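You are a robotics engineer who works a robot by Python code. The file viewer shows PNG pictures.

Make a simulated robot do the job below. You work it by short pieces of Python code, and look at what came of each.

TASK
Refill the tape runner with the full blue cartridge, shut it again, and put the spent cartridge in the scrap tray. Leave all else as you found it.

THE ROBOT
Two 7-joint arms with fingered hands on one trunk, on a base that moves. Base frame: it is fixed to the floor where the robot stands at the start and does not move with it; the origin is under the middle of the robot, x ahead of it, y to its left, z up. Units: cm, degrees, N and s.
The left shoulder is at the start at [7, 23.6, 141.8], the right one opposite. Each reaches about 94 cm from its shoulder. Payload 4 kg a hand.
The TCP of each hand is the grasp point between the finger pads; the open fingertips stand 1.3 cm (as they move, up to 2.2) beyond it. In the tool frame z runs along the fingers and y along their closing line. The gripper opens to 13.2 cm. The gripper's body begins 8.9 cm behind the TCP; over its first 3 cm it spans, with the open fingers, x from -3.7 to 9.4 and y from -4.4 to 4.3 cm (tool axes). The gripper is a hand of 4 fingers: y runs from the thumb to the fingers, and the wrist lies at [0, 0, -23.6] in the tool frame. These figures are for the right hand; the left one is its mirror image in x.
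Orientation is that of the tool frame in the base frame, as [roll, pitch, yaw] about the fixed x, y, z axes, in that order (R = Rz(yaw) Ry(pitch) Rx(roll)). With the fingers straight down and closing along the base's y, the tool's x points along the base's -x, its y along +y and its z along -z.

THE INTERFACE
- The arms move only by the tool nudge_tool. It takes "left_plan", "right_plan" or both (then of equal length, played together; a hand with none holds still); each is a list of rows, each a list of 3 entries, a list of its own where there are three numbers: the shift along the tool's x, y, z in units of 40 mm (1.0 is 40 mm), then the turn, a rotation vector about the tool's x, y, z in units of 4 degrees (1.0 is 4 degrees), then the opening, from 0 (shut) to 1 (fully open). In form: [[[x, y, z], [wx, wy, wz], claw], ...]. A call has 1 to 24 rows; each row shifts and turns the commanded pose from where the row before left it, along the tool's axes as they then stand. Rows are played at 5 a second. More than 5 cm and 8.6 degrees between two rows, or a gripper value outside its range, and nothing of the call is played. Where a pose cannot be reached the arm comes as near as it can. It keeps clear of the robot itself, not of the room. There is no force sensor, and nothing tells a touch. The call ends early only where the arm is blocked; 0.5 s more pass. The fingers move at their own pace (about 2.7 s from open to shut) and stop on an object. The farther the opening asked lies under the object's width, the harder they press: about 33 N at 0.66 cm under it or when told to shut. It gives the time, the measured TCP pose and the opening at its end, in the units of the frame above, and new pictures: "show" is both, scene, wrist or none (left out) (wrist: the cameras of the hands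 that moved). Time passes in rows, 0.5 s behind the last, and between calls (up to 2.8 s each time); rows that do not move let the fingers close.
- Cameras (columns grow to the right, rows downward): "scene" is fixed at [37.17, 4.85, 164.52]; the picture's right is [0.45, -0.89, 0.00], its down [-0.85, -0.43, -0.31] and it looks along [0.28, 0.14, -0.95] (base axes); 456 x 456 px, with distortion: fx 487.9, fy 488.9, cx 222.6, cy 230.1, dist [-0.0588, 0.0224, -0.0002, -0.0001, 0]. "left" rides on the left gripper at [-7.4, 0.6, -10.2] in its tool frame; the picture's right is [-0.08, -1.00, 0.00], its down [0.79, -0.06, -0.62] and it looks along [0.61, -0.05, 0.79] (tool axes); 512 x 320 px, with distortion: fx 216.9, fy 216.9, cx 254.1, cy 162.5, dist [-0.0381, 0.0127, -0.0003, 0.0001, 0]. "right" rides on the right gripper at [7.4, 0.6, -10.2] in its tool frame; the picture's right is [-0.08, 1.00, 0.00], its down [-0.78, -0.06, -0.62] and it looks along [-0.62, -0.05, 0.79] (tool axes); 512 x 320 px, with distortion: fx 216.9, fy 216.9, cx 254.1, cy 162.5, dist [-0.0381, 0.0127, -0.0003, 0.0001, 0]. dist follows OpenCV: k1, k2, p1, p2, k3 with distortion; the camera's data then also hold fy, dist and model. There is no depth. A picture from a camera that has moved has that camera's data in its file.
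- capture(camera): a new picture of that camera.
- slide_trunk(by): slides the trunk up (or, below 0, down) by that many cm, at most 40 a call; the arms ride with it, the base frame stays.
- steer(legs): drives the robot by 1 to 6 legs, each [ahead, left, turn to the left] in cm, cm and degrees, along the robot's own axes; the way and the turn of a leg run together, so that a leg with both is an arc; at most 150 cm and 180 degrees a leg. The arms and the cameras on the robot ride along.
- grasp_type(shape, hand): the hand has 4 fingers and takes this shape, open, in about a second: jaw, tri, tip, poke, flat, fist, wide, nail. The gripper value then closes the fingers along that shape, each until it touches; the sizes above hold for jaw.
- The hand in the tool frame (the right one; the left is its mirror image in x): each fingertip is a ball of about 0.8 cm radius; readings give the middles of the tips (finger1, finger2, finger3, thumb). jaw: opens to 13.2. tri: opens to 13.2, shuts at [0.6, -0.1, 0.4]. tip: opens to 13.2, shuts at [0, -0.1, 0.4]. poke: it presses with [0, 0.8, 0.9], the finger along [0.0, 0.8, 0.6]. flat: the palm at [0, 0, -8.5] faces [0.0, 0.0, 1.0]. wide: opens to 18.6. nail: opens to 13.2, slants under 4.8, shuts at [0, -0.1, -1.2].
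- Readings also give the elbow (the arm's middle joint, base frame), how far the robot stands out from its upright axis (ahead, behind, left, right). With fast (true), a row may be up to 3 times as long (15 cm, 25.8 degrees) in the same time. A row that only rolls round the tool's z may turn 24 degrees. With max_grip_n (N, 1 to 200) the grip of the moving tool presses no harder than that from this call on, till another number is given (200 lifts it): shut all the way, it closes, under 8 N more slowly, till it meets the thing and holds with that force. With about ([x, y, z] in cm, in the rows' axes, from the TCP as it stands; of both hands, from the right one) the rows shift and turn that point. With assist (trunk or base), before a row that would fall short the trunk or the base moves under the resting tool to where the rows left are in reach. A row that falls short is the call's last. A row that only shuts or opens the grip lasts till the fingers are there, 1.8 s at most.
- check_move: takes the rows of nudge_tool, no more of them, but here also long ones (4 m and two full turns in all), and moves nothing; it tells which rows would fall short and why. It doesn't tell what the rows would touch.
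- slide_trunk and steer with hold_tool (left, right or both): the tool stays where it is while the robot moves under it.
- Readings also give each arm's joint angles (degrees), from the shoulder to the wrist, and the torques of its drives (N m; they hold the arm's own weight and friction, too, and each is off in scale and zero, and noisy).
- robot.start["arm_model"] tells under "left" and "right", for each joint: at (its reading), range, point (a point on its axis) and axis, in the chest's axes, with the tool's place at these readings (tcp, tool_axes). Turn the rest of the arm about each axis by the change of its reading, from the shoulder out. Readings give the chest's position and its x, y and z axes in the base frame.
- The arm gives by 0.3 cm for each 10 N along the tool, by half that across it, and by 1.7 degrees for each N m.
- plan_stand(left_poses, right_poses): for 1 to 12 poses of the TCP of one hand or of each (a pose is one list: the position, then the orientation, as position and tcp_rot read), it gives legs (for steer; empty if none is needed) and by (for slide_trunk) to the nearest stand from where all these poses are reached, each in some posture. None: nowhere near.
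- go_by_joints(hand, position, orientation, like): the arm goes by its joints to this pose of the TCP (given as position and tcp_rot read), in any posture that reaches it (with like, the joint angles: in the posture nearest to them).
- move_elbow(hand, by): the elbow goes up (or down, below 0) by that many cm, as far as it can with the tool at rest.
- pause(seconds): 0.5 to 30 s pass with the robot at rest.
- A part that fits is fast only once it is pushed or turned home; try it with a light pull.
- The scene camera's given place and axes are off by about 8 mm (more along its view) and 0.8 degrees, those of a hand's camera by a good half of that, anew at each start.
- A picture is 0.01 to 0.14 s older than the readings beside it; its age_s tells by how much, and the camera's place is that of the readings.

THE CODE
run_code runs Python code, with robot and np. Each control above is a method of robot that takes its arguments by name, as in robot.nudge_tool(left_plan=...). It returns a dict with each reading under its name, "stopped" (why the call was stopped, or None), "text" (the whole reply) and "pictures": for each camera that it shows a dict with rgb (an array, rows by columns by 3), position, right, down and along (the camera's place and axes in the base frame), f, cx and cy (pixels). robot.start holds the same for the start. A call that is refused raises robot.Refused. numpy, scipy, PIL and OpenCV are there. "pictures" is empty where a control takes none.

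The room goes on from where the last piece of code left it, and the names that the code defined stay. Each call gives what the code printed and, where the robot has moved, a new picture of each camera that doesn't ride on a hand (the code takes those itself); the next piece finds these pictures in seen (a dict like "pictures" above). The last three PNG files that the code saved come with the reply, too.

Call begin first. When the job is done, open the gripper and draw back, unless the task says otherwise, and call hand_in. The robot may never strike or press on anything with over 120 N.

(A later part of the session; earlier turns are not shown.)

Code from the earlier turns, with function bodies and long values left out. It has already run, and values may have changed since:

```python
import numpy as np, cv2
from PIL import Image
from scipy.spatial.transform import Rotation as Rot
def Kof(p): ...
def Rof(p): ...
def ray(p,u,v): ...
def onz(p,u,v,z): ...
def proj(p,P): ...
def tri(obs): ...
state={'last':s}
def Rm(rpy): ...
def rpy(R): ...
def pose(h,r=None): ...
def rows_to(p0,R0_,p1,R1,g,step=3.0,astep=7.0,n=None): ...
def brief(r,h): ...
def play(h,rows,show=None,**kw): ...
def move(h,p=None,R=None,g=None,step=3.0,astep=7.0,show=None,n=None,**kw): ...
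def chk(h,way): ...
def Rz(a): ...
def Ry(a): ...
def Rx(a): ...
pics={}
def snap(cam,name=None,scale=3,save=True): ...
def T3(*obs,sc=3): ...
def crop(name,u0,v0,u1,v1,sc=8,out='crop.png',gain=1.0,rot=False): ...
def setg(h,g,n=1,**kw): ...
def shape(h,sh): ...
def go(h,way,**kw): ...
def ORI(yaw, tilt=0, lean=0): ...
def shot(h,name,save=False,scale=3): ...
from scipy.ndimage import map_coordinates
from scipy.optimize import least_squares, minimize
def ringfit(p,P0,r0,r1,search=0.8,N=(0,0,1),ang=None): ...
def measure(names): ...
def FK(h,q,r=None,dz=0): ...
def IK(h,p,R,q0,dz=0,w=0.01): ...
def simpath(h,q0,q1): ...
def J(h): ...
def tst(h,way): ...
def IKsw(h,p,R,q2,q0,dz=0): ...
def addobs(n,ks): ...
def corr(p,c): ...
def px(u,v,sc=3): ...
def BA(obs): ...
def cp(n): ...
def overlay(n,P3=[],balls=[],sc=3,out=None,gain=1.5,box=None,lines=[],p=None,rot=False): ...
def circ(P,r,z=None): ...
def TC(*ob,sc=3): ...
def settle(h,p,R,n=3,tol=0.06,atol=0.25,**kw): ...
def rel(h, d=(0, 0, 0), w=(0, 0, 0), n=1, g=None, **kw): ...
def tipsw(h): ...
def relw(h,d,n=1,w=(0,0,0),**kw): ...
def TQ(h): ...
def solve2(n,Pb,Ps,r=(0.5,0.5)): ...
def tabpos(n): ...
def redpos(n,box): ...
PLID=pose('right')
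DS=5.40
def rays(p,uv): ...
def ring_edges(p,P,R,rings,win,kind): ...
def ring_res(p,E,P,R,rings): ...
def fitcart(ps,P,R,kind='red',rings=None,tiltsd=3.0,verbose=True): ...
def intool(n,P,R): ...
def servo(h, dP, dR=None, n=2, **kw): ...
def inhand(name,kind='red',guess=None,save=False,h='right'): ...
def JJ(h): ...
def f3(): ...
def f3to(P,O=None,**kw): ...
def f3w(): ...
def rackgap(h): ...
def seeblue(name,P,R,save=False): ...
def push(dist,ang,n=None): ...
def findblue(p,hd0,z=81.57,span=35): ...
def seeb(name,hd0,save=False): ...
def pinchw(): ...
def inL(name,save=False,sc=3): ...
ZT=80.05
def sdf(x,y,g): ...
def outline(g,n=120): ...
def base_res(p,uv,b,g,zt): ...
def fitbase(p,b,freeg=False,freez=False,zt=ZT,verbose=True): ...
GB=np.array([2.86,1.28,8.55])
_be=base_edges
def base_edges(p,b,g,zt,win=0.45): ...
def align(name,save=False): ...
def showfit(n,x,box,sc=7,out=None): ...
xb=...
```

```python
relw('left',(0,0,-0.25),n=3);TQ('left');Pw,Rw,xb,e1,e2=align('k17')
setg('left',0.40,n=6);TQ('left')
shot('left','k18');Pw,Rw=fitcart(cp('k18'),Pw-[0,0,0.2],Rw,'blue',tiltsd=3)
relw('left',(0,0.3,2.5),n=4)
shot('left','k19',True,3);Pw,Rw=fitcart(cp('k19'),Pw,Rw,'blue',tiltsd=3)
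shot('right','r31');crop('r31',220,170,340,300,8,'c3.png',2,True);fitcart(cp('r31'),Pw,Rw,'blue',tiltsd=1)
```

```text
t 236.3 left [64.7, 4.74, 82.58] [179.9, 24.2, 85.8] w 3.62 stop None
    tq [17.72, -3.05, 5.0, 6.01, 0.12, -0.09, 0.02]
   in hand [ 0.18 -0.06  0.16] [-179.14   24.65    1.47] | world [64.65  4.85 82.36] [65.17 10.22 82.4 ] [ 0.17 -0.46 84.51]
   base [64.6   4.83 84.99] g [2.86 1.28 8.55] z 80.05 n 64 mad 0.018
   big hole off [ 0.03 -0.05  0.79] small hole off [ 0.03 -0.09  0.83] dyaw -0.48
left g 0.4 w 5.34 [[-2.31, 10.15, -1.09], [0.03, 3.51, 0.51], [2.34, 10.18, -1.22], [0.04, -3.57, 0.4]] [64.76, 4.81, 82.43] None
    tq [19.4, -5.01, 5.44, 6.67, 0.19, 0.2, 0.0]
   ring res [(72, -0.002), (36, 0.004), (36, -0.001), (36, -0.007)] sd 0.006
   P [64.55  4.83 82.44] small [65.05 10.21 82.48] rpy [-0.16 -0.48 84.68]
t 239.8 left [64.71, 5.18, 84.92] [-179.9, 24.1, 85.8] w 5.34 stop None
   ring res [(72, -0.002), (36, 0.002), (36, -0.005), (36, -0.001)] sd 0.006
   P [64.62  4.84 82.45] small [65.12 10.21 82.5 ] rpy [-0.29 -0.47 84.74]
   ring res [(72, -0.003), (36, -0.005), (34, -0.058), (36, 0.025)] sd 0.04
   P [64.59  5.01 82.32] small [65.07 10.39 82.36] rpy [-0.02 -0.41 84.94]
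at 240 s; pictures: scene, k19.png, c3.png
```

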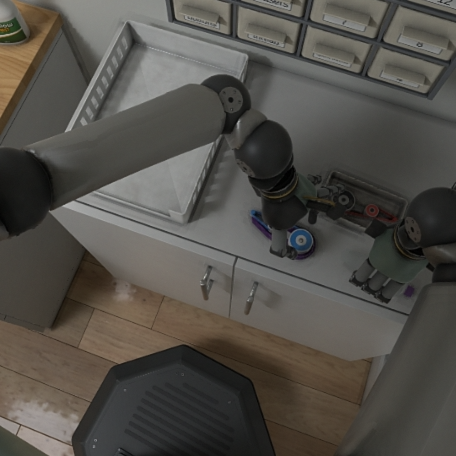

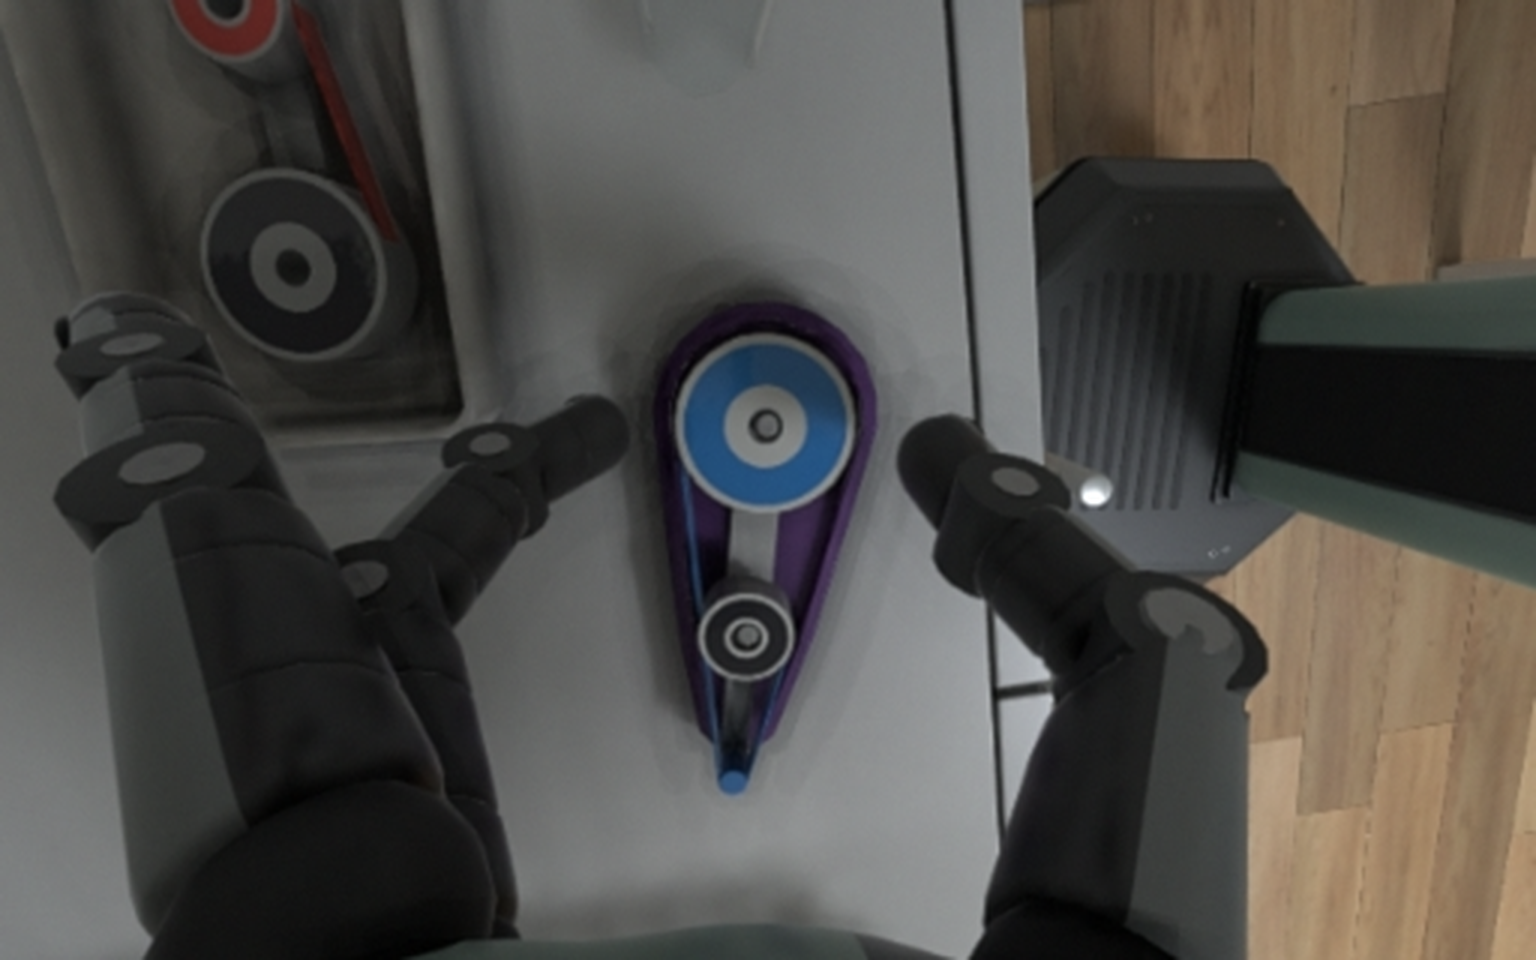

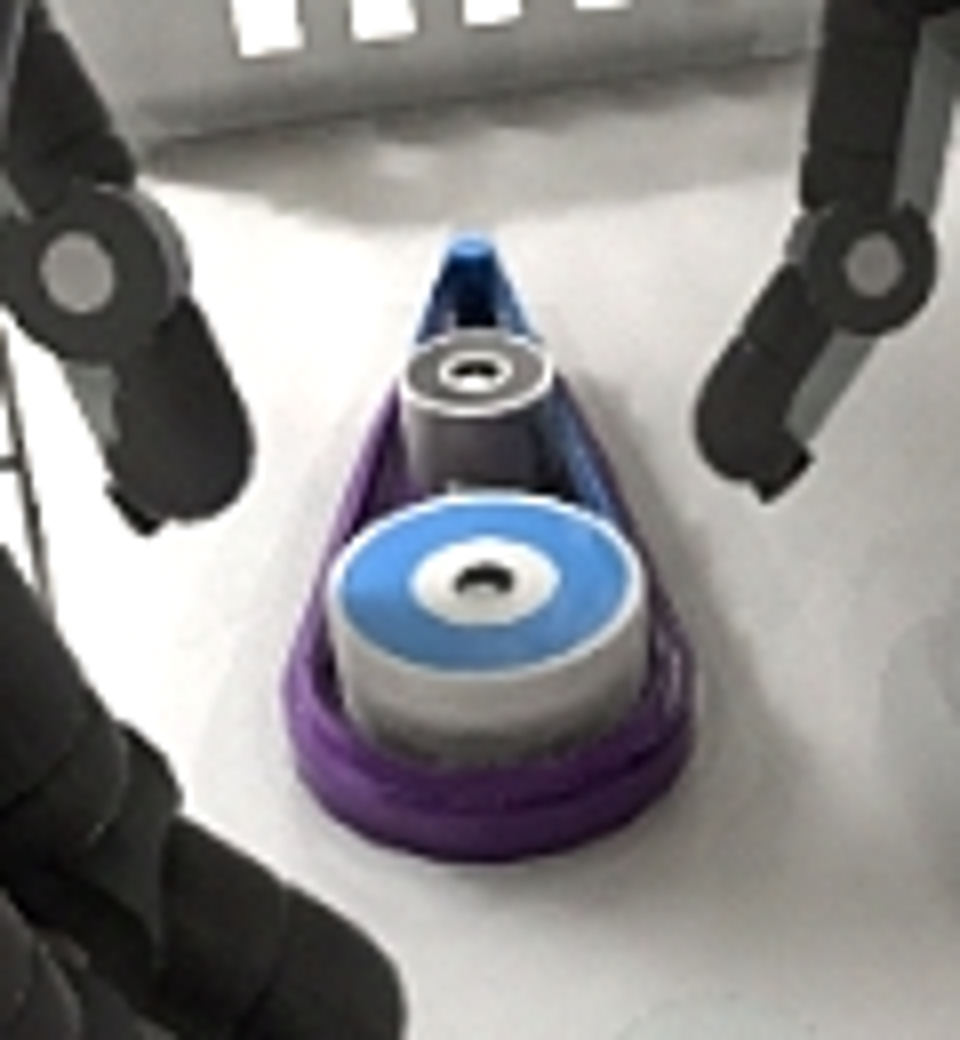

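```python
setg('left',0.0,n=4,max_grip_n=5)
for s0 in (0.0,5.4):
    tgt=Pw+s0*Rw[:,0];relw('left',tgt+[0,0,1.7]-pinchw(),n=5);TQ('left');t0=np.array(state['last']['left_joint torques'])
    tot=0
    for i in range(6):
        dz=0.45 if i==0 else 0.18
        relw('left',(0,0,-dz),n=2);tot+=dz;dq=np.array(state['last']['left_joint torques'])-t0;print('     ',dq,pinchw()[2]-Pw[2])
        if dq[0]<-2.5 and dq[3]<-1.2: break
    relw('left',(0,0,tot+0.3),n=3)
relw('left',(0,0,1.0),n=2)
setg('left',0.45,n=2)
shot('right','r32');crop('r32',220,170,340,300,8,'c3.png',2,True);fitcart(cp('r32'),Pw,Rw,'blue',tiltsd=1)
```

```text
left g 0.0 w 0.0 [[-2.31, 9.08, -0.31], [0.0, 0.52, 0.53], [2.37, 8.83, -0.12], [-0.02, -0.85, 0.27]] [64.71, 5.18, 84.9] None
t 244.3 left [64.67, 4.89, 84.55] [-179.8, 24.1, 85.8] w 0.0 stop None
    tq [19.86, -4.92, 5.8, 6.82, 0.36, 0.24, 0.01]
t 245.0 left [64.82, 4.95, 84.12] [-179.8, 24.1, 85.8] w 0.0 stop None
      [-0.64  0.35 -0.04  0.15 -0.01 -0.04 -0.06] 1.2571765834361202
t 245.7 left [64.61, 4.83, 83.97] [-179.8, 24.1, 85.8] w 0.0 stop None
      [-0.14  0.38 -0.34 -0.69 -0.16 -0.18  0.01] 1.1071765834361145
t 246.2 left [64.6, 4.82, 83.94] [-179.8, 24.2, 85.8] w 0.0 stop None
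      [-1.56  0.99 -1.   -2.    0.08 -0.43 -0.08] 1.077497834179681
t 246.7 left [64.58, 4.82, 83.93] [-179.8, 24.2, 85.8] w 0.0 stop None
      [-2.45  1.77 -1.31 -2.13  0.07 -0.63 -0.06] 1.0674978341796901
t 247.3 left [64.61, 4.76, 83.89] [-179.7, 24.4, 85.9] w 0.0 stop None
      [-3.78  2.31 -1.96 -3.77  0.49 -0.94 -0.05] 1.0281948884097716
t 248.2 left [64.65, 5.0, 84.92] [-179.8, 24.1, 85.8] w 0.0 stop None
t 250.4 left [65.21, 10.24, 84.67] [-179.7, 24.1, 85.8] w 0.0 stop None
    tq [19.89, -3.3, 6.0, 6.27, 0.29, 0.15, 0.03]
t 251.1 left [65.23, 10.22, 84.18] [-179.8, 24.1, 86.0] w 0.0 stop None
      [-0.73  0.63 -0.15  0.88  0.05  0.07 -0.06] 1.3171765834361224
t 251.8 left [65.17, 10.3, 84.04] [-179.8, 24.1, 86.0] w 0.0 stop None
      [-0.12  0.12 -0.32  0.2   0.01 -0.01 -0.04] 1.1771765834361219
t 252.4 left [65.24, 10.3, 83.99] [-179.8, 24.2, 85.8] w 0.0 stop None
      [-1.44  0.94 -0.62 -0.85  0.11 -0.27 -0.1 ] 1.1274978341796782
t 253.0 left [65.27, 10.25, 83.98] [-179.8, 24.2, 85.8] w 0.0 stop None
      [-1.85  1.43 -1.53 -1.62  0.32 -0.41 -0.07] 1.1174978341796873
t 253.5 left [65.25, 10.26, 83.96] [-179.8, 24.2, 85.8] w 0.0 stop None
      [-2.8   1.73 -1.79 -2.26  0.29 -0.63 -0.11] 1.097497834179677
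t 254.5 left [65.25, 10.26, 84.95] [-179.8, 24.1, 85.9] w 0.0 stop None
t 255.3 left [65.19, 10.21, 85.97] [-179.9, 24.1, 85.9] w 0.0 stop None
left g 0.45 w 5.92 [[-2.36, 10.35, -1.16], [0.06, 3.81, 0.47], [2.32, 10.31, -1.21], [-0.01, -3.82, 0.27]] [65.17, 10.19, 85.95] None
   ring res [(72, -0.002), (36, -0.007), (33, -0.039), (36, 0.029)] sd 0.041
   P [64.65  4.97 82.33] small [65.12 10.35 82.36] rpy [ 0.1  -0.32 84.99]
at 257 s; pictures: scene, c3.png
```

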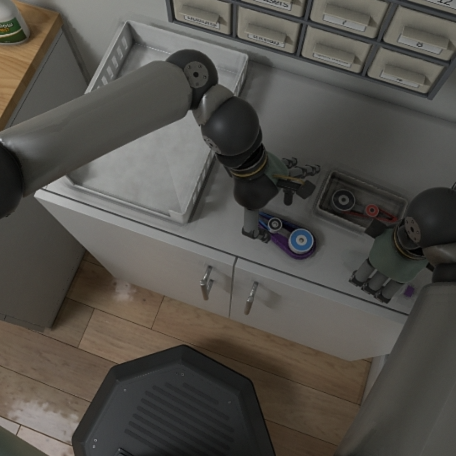

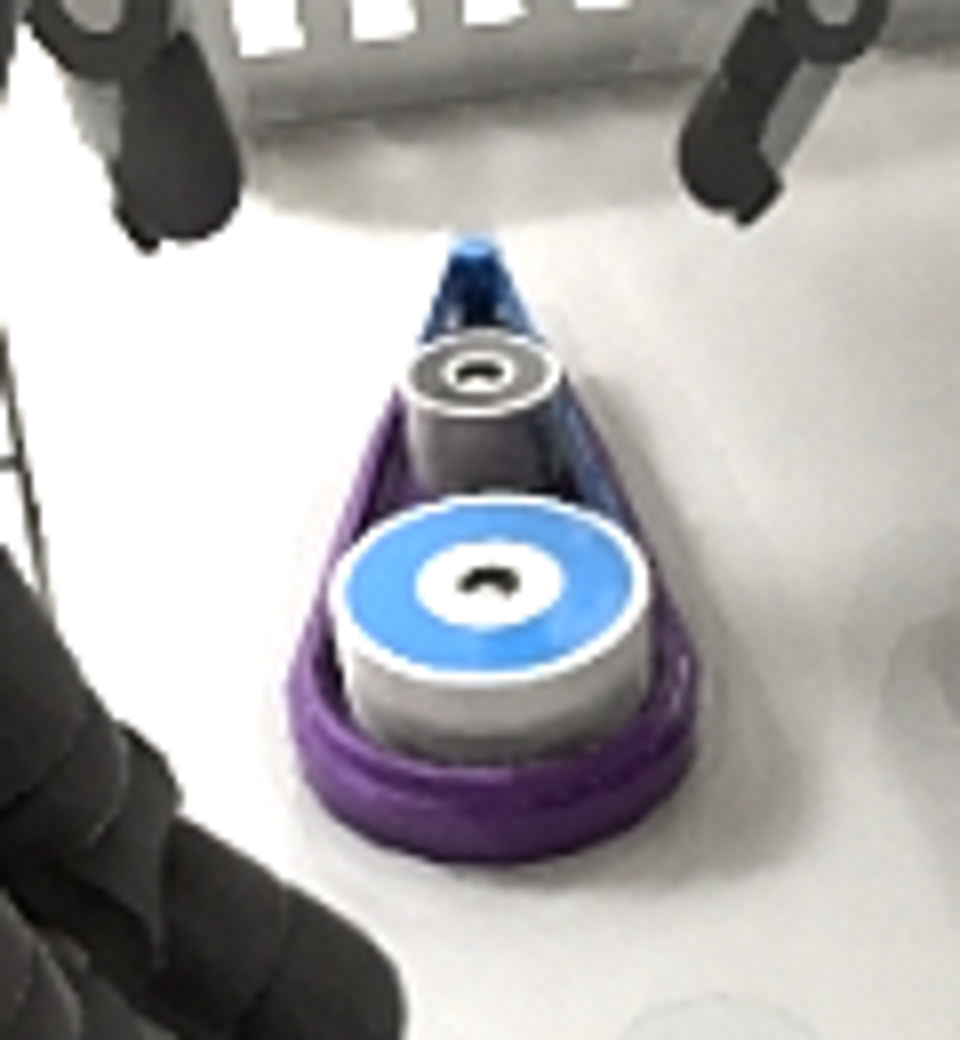

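```python
r=go('left',[([65.6,15.5,85.5],ORI(-95,33))],step=1.5);JJ('left')
r=robot.slide_trunk(by=2); state['last']=r; brief(r,'left');brief(r,'right')
setg('right',0.56)
r=go('right',[(PLID[0]+[0,0,3],PLID[1])],step=1.5);JJ('right')
def tabfit(n):
    # edges of the tab's top face, sub-pixel; returns corners (px)
    a=pics[n]['rgb'].astype(float);pur=np.minimum(a[...,0],a[...,2])-a[...,1];m=cv2.morphologyEx((pur>10).astype(np.uint8),cv2.MORPH_OPEN,np.ones((7,7),np.uint8))
    m[:, :190]=0;m[:,290:]=0;m[130:]=0
    k,l,st,ce=cv2.connectedComponentsWithStats(m);i=1+np.argmax(st[1:,4]);cs=cv2.findContours((l==i).astype(np.uint8),cv2.RETR_EXTERNAL,cv2.CHAIN_APPROX_NONE)[0][0][:,0].astype(float)
    C=np.array([cs[np.argmax(cs@d)] for d in ([-1,-1],[1,-1],[1,1],[-1,1])]);Ls=[]
    for j in range(4):
        A,B=C[j],C[(j+1)%4];t=(B-A)/np.linalg.norm(B-A);nn=np.array([t[1],-t[0]]);pts=[]
        for u in np.linspace(0.15,0.85,20):
            w=np.linspace(-3,3.5,53);uv=A+(B-A)*u+w[:,None]*nn;v=map_coordinates(a[...,1],[uv[:,1],uv[:,0]],order=3);g=np.gradient(v);q=np.clip(g-0.6*g.max(),0,None);q[np.abs(np.arange(53)-g.argmax())>8]=0
            pts.append(A+(B-A)*u+nn*(q*w).sum()/q.sum())
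        Ls.append(cv2.fitLine(np.array(pts,np.float32),cv2.DIST_HUBER,0,0.01,0.01)[:,0])
    out=[]
    for j in range(4):
        l1,l2=Ls[j-1],Ls[j];t=np.linalg.solve(np.c_[l1[:2],-l2[:2]],l2[2:]-l1[2:]);out.append(l1[2:]+t[0]*l1[:2])
    return np.array(out)
for n in ['r4','r5','r7','r12','r13','r14','r15','r16']: print(n,tabfit(n).round(2).tolist())
shot('right','r33',True,2)
```

```text
t 258.0 left [65.55, 15.65, 85.59] [180.0, 33.2, 85.0] w 5.92 stop None
   q [29.8, 19.1, -35.5, 64.7, -73.1, -24.5, 92.0] elbow [ 40.85  43.37 116.08] j5 [ 67.02  35.07 109.66] wrist [ 66.36  28.48 105.46]
t 258.9 left [65.7, 15.59, 87.29] [179.8, 33.1, 85.0] w 5.92 stop None
t 258.9 right [65.07, -8.38, 88.56] [-180.0, 0.0, -96.3] w 4.65 stop None
right g 0.56 w 7.22 [[2.3, 4.38, 0.51], [0.02, 4.47, 0.49], [-2.28, 4.41, 0.48], [-0.06, -4.55, 0.27]] [65.03, -8.37, 88.58] None
t 261.8 right [65.42, -11.96, 84.6] [-179.9, 0.4, -92.2] w 7.27 stop None
   q [11.7, 2.2, 5.7, 77.3, -54.6, -88.2, -129.2] elbow [ 32.21 -15.16 112.13] j5 [ 60.02 -18.12 108.57] wrist [ 65.21 -12.23 108.4 ]
r4 [[215.17999267578125, 66.19000244140625], [258.5799865722656, 62.4900016784668], [260.7099914550781, 93.19999694824219], [220.6699981689453, 96.12999725341797]]
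r5 [[214.89999389648438, 65.29000091552734], [257.0299987792969, 61.11000061035156], [260.2200012207031, 92.44999694824219], [219.97999572753906, 95.2699966430664]]
r7 [[214.6999969482422, 65.12000274658203], [257.6600036621094, 61.349998474121094], [260.0299987792969, 92.56999969482422], [219.83999633789062, 95.12999725341797]]
r12 [[215.61000061035156, 64.44999694824219], [258.9700012207031, 61.9900016784668], [261.1199951171875, 93.19999694824219], [220.80999755859375, 94.98999786376953]]
r13 [[215.32000732421875, 65.19999694824219], [258.8500061035156, 61.970001220703125], [260.95001220703125, 93.80999755859375], [220.2899932861328, 95.26000213623047]]
r14 [[215.5399932861328, 65.33000183105469], [260.2799987792969, 61.880001068115234], [260.6499938964844, 93.69999694824219], [220.3699951171875, 95.62999725341797]]
r15 [[214.5399932861328, 65.44000244140625], [259.1199951171875, 62.95000076293945], [259.8800048828125, 93.63999938964844], [219.66000366210938, 95.83999633789062]]
r16 [[215.60000610351562, 65.37999725341797], [260.0299987792969, 63.380001068115234], [260.7900085449219, 94.0199966430664], [220.72000122070312, 96.33000183105469]]
at 262 s; pictures: scene, r33.png
```

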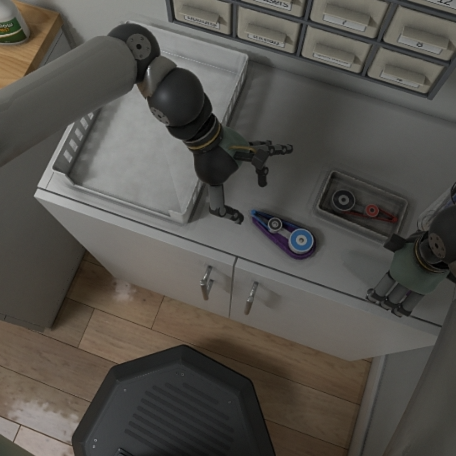

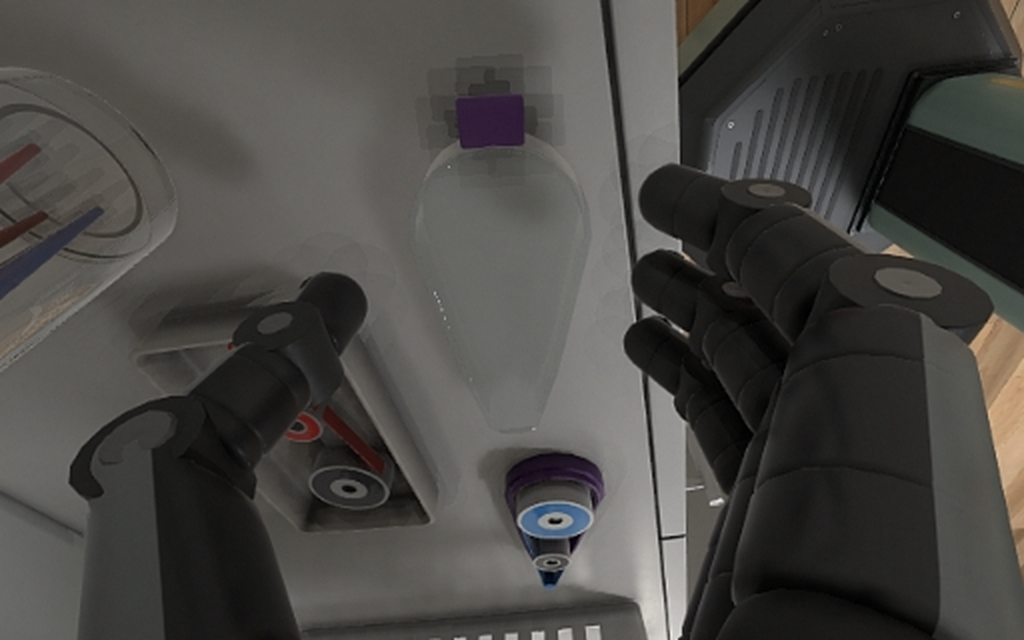

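```python
print('tray corner',onz(cp('r28'),*px(450,345),82),onz(cp('r28'),*px(645,692),82),onz(cp('r28'),*px(180,410),82))
setg('right',0.5)
def tabw(n,z):
    C=tabfit(n);p=cp(n);return np.mean([onz(p,u,v,z) for u,v in C],0)
zt=81.7
print(tabw('r16',zt),tabw('r33',zt))
P0,R0_=pose('right');servo('right',PLID[0]+[0,0,1.2]-P0,PLID[1]@R0_.T,n=3)
shot('right','r34');print(tabw('r34',zt),tabpos('r34'))
P0,R0_=pose('right');servo('right',PLID[0]-P0,n=3);TQ('right')
shot('right','r34',True,2);print(tabfit('r34').mean(0),tabfit('r16').mean(0),tabpos('r34'),tabpos('r16'))
```

```text
tray corner [72.12 -9.53 82.  ] [71.74  4.84 82.  ] [79.99 -9.21 82.  ]
right g 0.5 w 6.6 [[2.31, 4.23, 0.48], [0.0, 4.15, 0.52], [-2.32, 4.2, 0.52], [-0.07, -4.2, 0.3]] [65.43, -11.95, 84.61] None
[ 65.21 -15.74  81.7 ] [ 65.17 -15.59  81.7 ]
t 263.9 right [65.68, -11.83, 82.96] [180.0, 0.4, -92.0] w 6.61 stop None
[ 65.27 -15.7   81.7 ] (array([246.55,  69.01]), np.int32(885))
t 264.9 right [65.49, -12.05, 81.62] [-180.0, 0.4, -91.6] w 6.61 stop None
    tq [12.13, 2.48, 2.57, 8.38, -0.02, 0.09, 0.16]
[242.26  82.51] [239.28  79.78] (array([241.97,  81.86]), np.int32(1097)) (array([239.48,  79.13]), np.int32(1168))
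at 265 s; pictures: scene, r34.png
```

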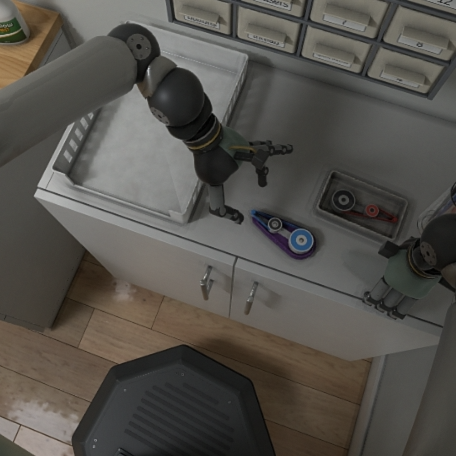

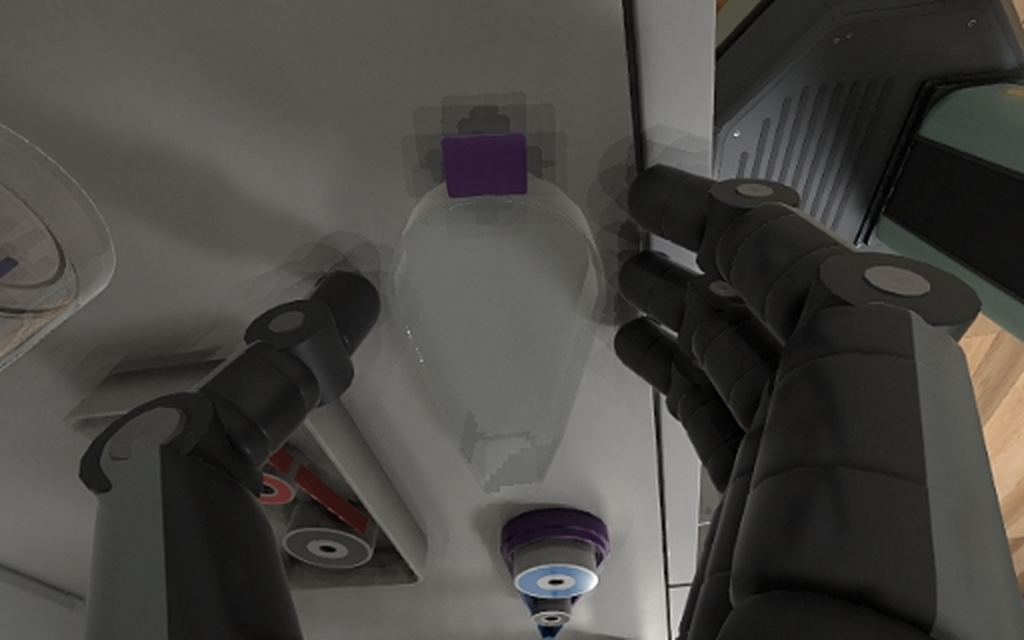

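```python
rel('right',(-0.12,0.11,0.06),n=1);TQ('right')
shot('right','r35');C=tabfit('r35');print(C.mean(0),tabpos('r35'),np.linalg.norm(C[2]-C[3]),np.linalg.norm(C[0]-C[1]))
setg('right',0.0,n=8,max_grip_n=10);TQ('right')
shot('right','r35');C=tabfit('r35');print(C.mean(0),tabpos('r35'),np.linalg.norm(C[2]-C[3]),np.linalg.norm(C[0]-C[1]))
rel('right',(0,0,-3.4),n=6)
setg('right',0.0,n=6,max_grip_n=25)
shot('right','r36',True,3);C=tabfit('r36');print(C.mean(0),tabpos('r36'),np.linalg.norm(C[2]-C[3]),np.linalg.norm(C[0]-C[1]),tabfit('r14').mean(0))
```

```text
t 265.4 right [65.38, -11.91, 81.67] [-180.0, 0.4, -91.7] w 6.61 stop None
    tq [11.34, 1.65, 2.48, 8.44, -0.02, -0.01, 0.24]
[239.9   80.71] (array([239.77,  79.89]), np.int32(1079)) 40.81419 43.38784
right g 0.0 w 4.82 [[2.32, 2.64, 0.47], [-0.05, 3.36, 0.46], [-2.32, 2.81, 0.58], [-0.05, -3.7, 0.33]] [65.37, -11.9, 81.68] None
    tq [12.35, 1.7, 2.61, 8.01, -0.05, 0.07, 0.16]
[241.24  80.48] (array([241.08,  79.74]), np.int32(1115)) 40.49659 43.734398
t 269.1 right [65.4, -12.07, 85.05] [-180.0, 0.4, -91.7] w 4.84 stop None
right g 0.0 w 4.78 [[2.34, 2.62, 0.56], [0.03, 3.29, 0.57], [-2.3, 2.8, 0.43], [0.01, -3.52, 0.34]] [65.41, -12.07, 85.03] None
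[241.71  80.66] (array([241.98,  79.93]), np.int32(1118)) 40.413788 43.60586 [239.21  79.14]
at 270 s; pictures: scene, r36.png
```

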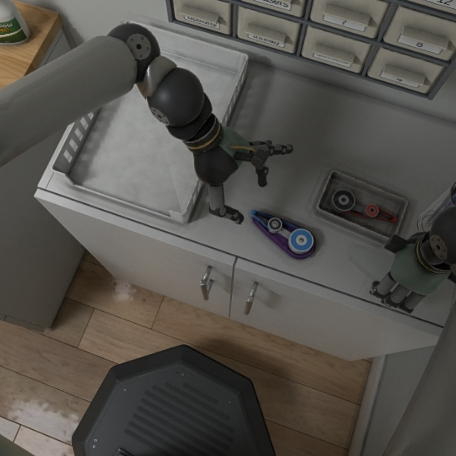

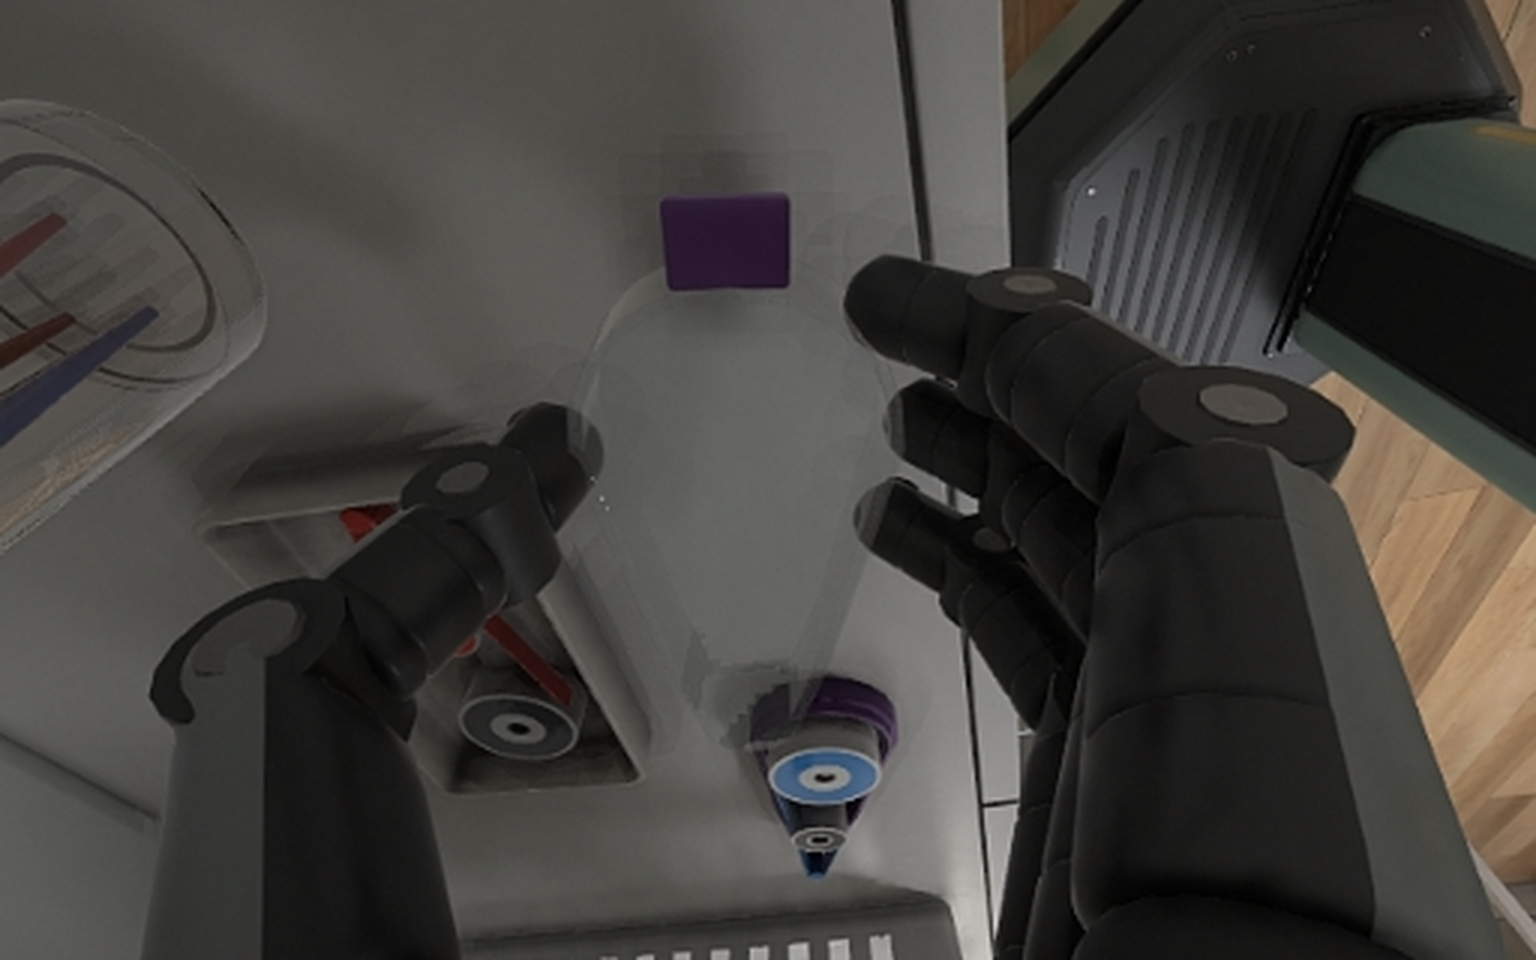

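```python
r=go('right',[([65,-2,85.3],ORI(86,0)),([64.6,5.1,85.2],ORI(86,0))],step=1.5);JJ('right')
shot('right','r37',True,3);shot('left','k20',True,3)
def enh(n,box,sc=6,lo=None,hi=None):
    a=pics[n]['rgb'][box[1]:box[3],box[0]:box[2]].astype(float).mean(2);a=cv2.resize(a,None,fx=sc,fy=sc,interpolation=cv2.INTER_CUBIC)
    b=a-cv2.GaussianBlur(a,(0,0),sc*5);return np.clip(128+b*9,0,255).astype(np.uint8)
Image.fromarray(np.hstack([enh('r14',(185,55,310,260),5),enh('r36',(185,55,310,260),5)])).save('c1.png')
```

```text
t 272.3 right [65.0, -1.99, 85.3] [-179.8, 0.4, -94.1] w 4.78 stop None
t 273.9 right [64.59, 5.26, 85.2] [179.8, 0.1, -94.0] w 4.78 stop None
   q [15.5, -3.7, -17.2, 72.9, -45.4, -88.2, -112.9] elbow [ 34.25 -10.28 112.95] j5 [ 60.91  -1.89 109.21] wrist [ 64.48   5.1  108.98]
at 274 s; pictures: scene, r37.png, k20.png, c1.png
```

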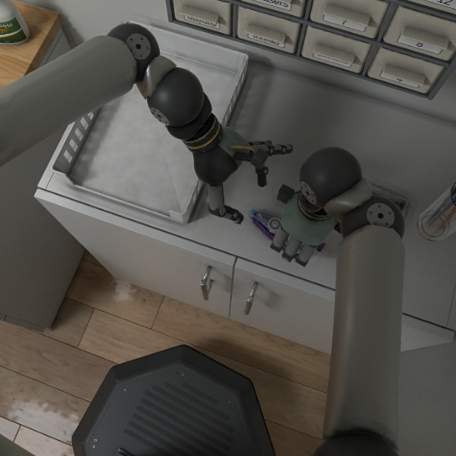

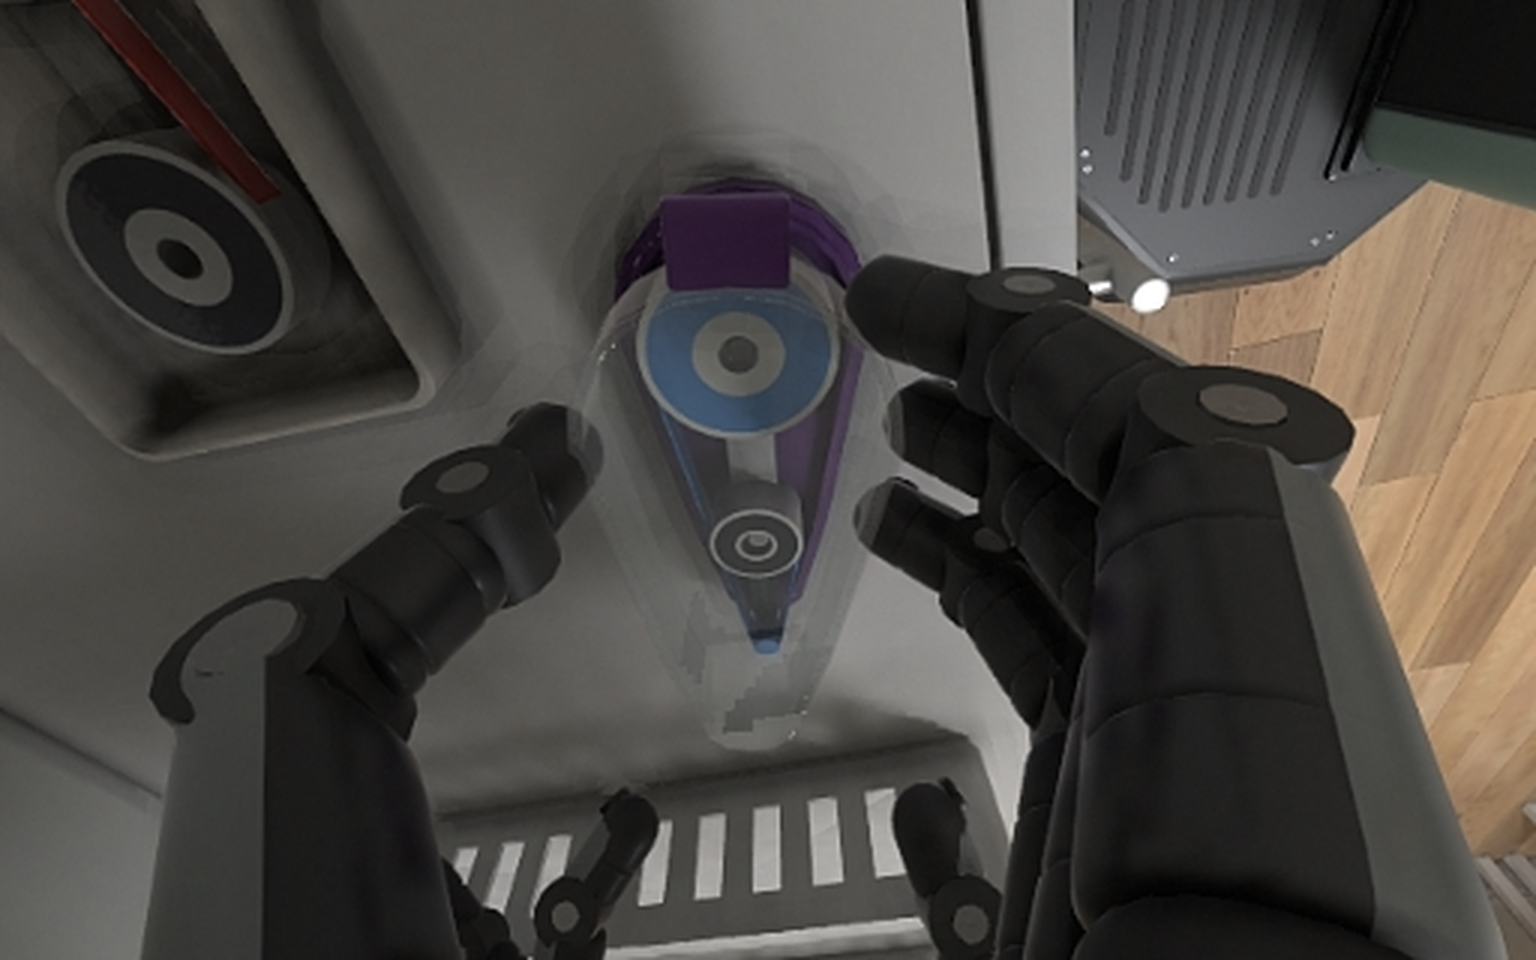

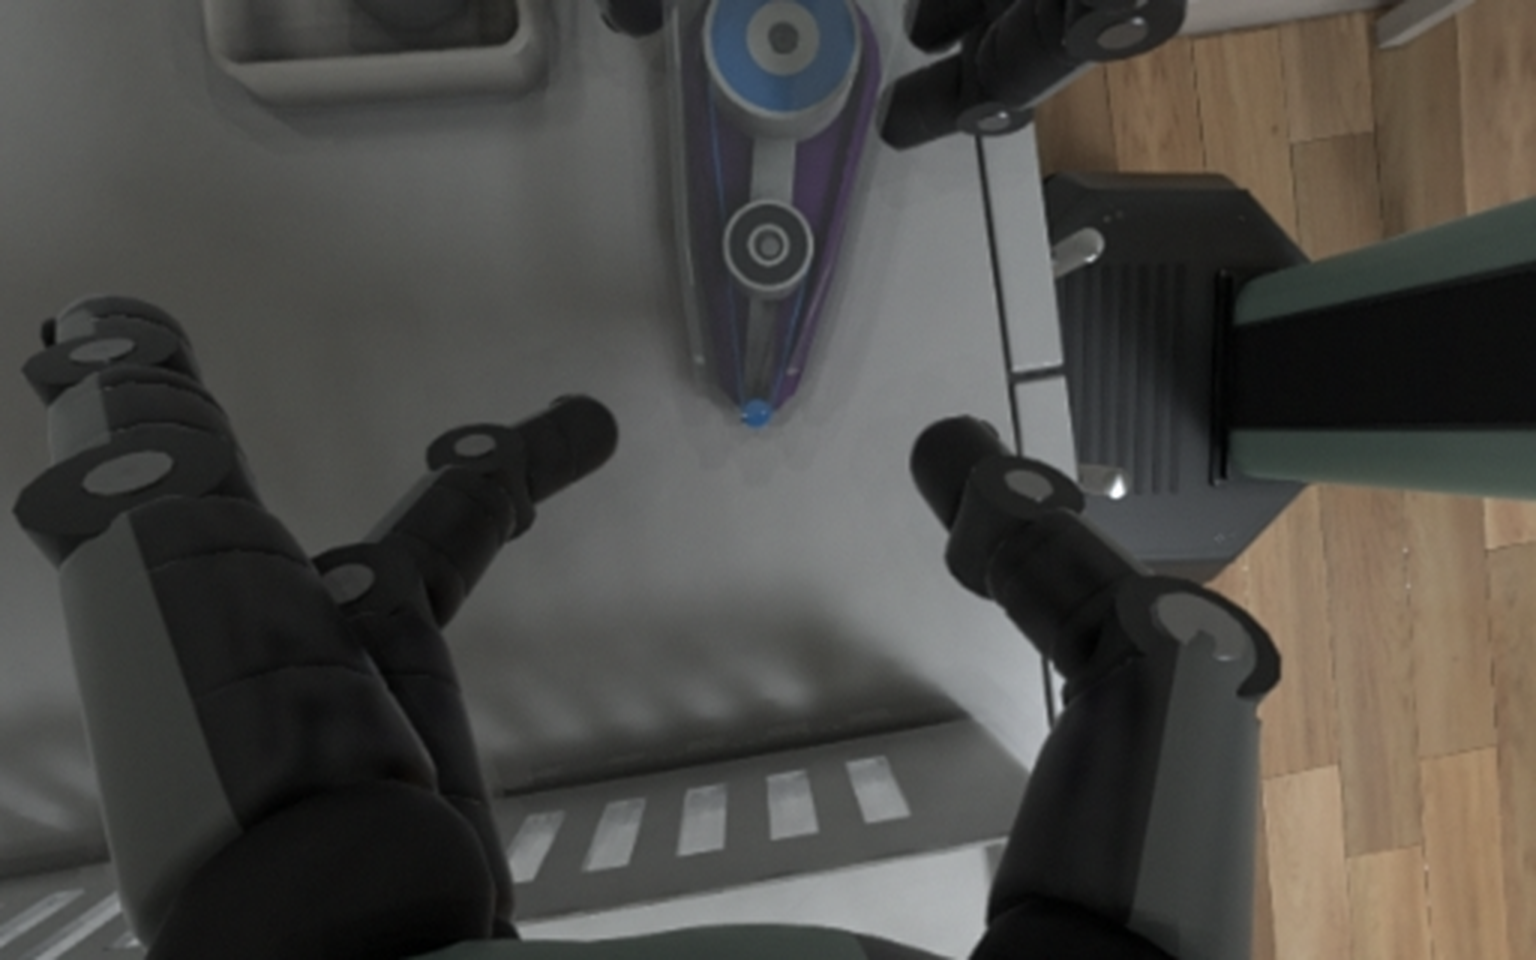

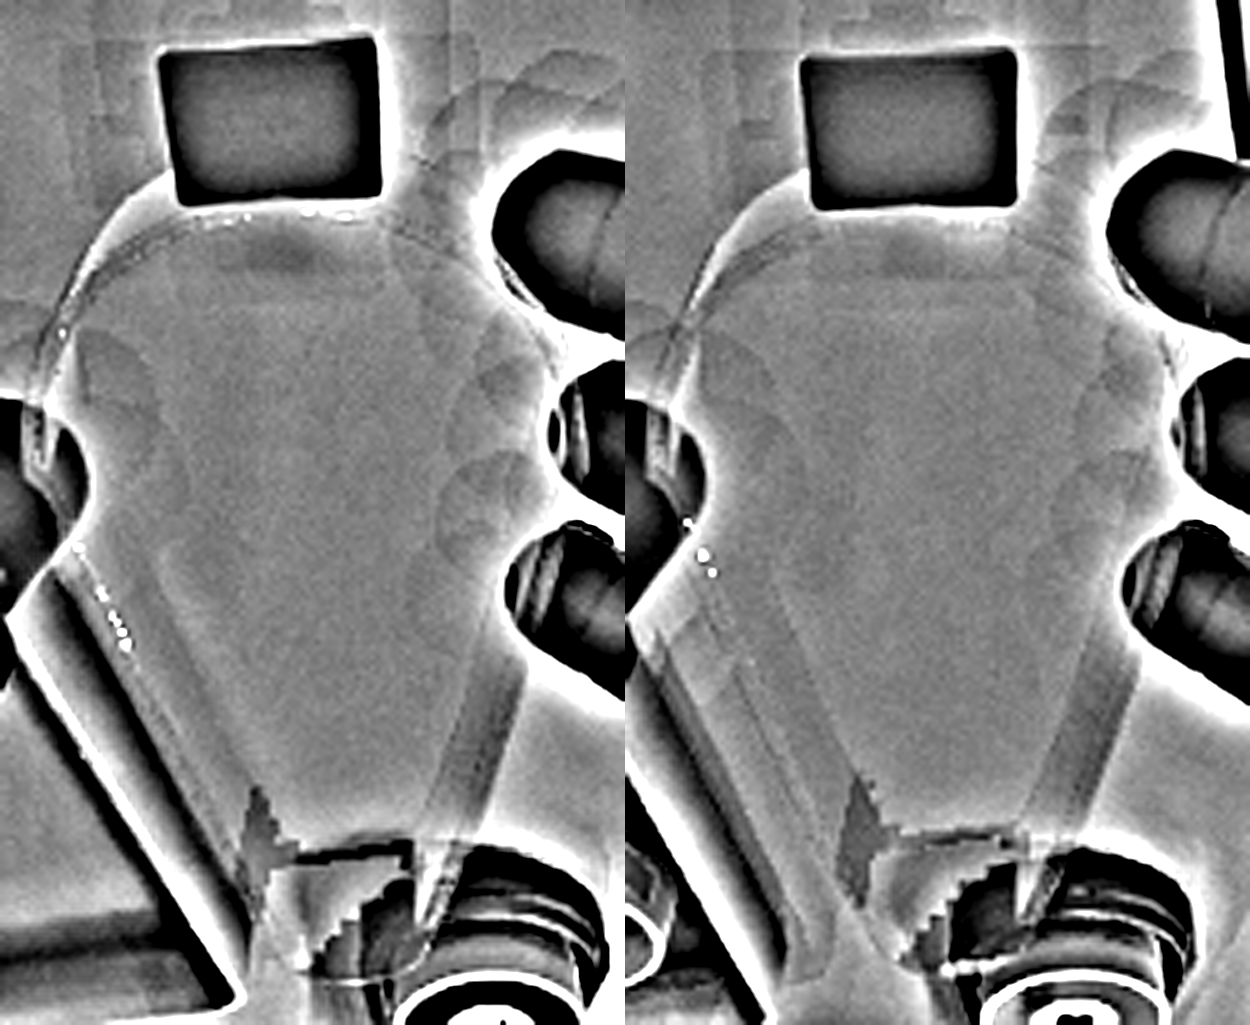

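```python
def cpx(u,v): return np.array([185+(u+.5)/5-.5,55+(v+.5)/5-.5])
F14=[cpx(*x) for x in [(158,53),(375,37),(383,196),(180,208),(420,930)]]
F36=[cpx(x[0]-625,x[1]) for x in [(800,58),(1017,47),(1018,206),(812,211),(1020,918)]]
p12=cp('r12');Pr,Rr_=fitcart(p12,[64.7,5.1,82.65],Rz(83.2)@Ry(-3.6),'red',tiltsd=0.5)
def onplane(p,uv,P,R,h):
    d=rays(p,[uv])[0];o=p['position'];N=R[:,2];X=o+d*((P+h*N-o)@N)/(d@N);return R.T@(X-P)
LIDP=np.array([onplane(p12,uv,Pr,Rr_,h) for uv,h in zip(F14,[0.0,0.0,0.2,0.2,0.05])]);print(LIDP)
Cam=lambda p:(np.array(p['position']),Rof(p))
o,Rc_=Cam(p12);a0,b0=Rc_.T@(Pr-o),Rc_.T@Rr_     # lid pose in camera frame, first grip
def lidres(x):
    R=Rr_@Rot.from_rotvec(np.radians(x[3:])).as_matrix();P=Pr+Rr_@x[:3]
    return np.r_[(proj(p12,LIDP@R.T+P)-np.array(F36)).ravel()/0.4,x[3]/0.5,x[4]/1.0,x[2]/0.1]
oo=least_squares(lidres,np.zeros(6));print(oo.x,oo.fun.round(1))
a1=a0+b0@oo.x[:3];b1=b0@Rot.from_rotvec(np.radians(oo.x[3:])).as_matrix()
def lidoff(n,Pg,Rg):
    p=cp(n);Pk_,Rk=fitcart(p,Pg,Rg,'blue',tiltsd=0.15);o,Rc_=Cam(p);Pl=o+Rc_@a1;Rl_=Rc_@b1
    print('   lid in runner frame',Rk.T@(Pl-Pk_),'nose',Rk.T@(Pl+8.3*Rl_[:,0]-Pk_)-[8.3,0,0],'rpy',rpy(Rk.T@Rl_));return Pk_,Rk,Pl,Rl_
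Pk_,Rk,Pl,Rl_=lidoff('r37',[64.62,4.85,82.43],Rz(84.8))
p=cp('k20');Pq,Rq=fitcart(p,[64.62,4.85,82.43],Rz(84.8),'blue',tiltsd=0.15)
for uv in [(700,360),(794,370)]: print([onplane(p,px(*uv),Pq,Rq,h) for h in (1.4,2.9)])
```

```text
ring res [(72, 0.002), (36, -0.007), (33, 0.014), (36, -0.017)] sd 0.013
   P [64.68  4.93 82.56] small [65.31 10.28 82.91] rpy [ 0.21 -3.79 83.24]
[[-4.06 -0.9  -0.  ]
 [-4.09  0.89 -0.  ]
 [-2.83  0.91  0.2 ]
 [-2.81 -0.87  0.2 ]
 [ 8.76  1.12  0.05]]
[ 0.05 -0.03 -0.05 -0.15  1.37 -2.26] [-0.9 -1.1 -0.2  0.9 -0.1  0.2  1.2 -0.1  0.1  0.3 -0.3  1.4 -0.5]
   ring res [(57, 0.001), (36, -0.007), (36, 0.009), (36, -0.016)] sd 0.014
   P [64.63  4.83 82.36] small [65.11 10.2  82.36] rpy [ 0.01  0.01 84.86]
   lid in runner frame [0.21 0.03 2.8 ] nose [ 0.2  -0.39  2.67] rpy [ 0.49  0.95 -2.88]
   ring res [(45, -0.005), (28, -0.002), (36, 0.001), (36, -0.008)] sd 0.007
   P [64.69  4.73 82.49] small [65.17 10.11 82.48] rpy [-0.    0.06 84.89]
[array([ 8.75, -1.53,  1.4 ]), array([ 8.9 , -1.43,  2.9 ])]
[array([8.82, 0.84, 1.4 ]), array([8.97, 0.72, 2.9 ])]
at 274 s; pictures: none, as the robot has not moved
```

```python
def lidservo(h,n=3,rot=True):
    P0,R0_=pose('right');dR=Rk@Rl_.T if rot else np.eye(3);tgt=Pk_+[0,0,h]
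    newP=tgt+dR@(P0-Pl);servo('right',newP-P0,dR,n=n)
Rk=Rz(rpy(Rk)[2])
lidservo(1.9,4);shot('right','r38');Pk_,Rk,Pl,Rl_=lidoff('r38',Pk_,Rk);Rk=Rz(rpy(Rk)[2])
lidservo(0.9,4);shot('right','r38',True,3);Pk_,Rk,Pl,Rl_=lidoff('r38',Pk_,Rk);TQ('right')
shot('left','k21');crop('k21',200,0,310,160,8,'c1.png',2.2);crop('h0',200,0,310,165,8,'c2.png',2.2)
```

```text
t 274.9 right [64.48, 4.97, 84.22] [-179.4, 0.6, -91.1] w 4.78 stop None
   ring res [(70, -0.001), (36, -0.005), (33, 0.013), (36, -0.013)] sd 0.013
   P [64.7   4.85 82.38] small [65.18 10.23 82.39] rpy [ 0.01 -0.07 84.9 ]
   lid in runner frame [ 0.03 -0.01  1.9 ] nose [ 0.03 -0.03  1.85] rpy [-0.34  0.38 -0.09]
t 276.0 right [64.57, 4.97, 83.36] [-179.7, 1.0, -91.4] w 4.78 stop None
   ring res [(72, -0.0), (36, -0.006), (34, 0.009), (36, -0.012)] sd 0.012
   P [64.69  4.63 82.46] small [65.17 10.01 82.47] rpy [ 0.02 -0.1  84.96]
   lid in runner frame [-0.01 -0.02  0.94] nose [-0.01 -0.04  0.94] rpy [ 0.04  0.05 -0.11]
    tq [12.68, -3.79, 2.06, 8.28, -0.03, 0.07, 0.16]
at 276 s; pictures: scene, r38.png, c1.png, c2.png
```

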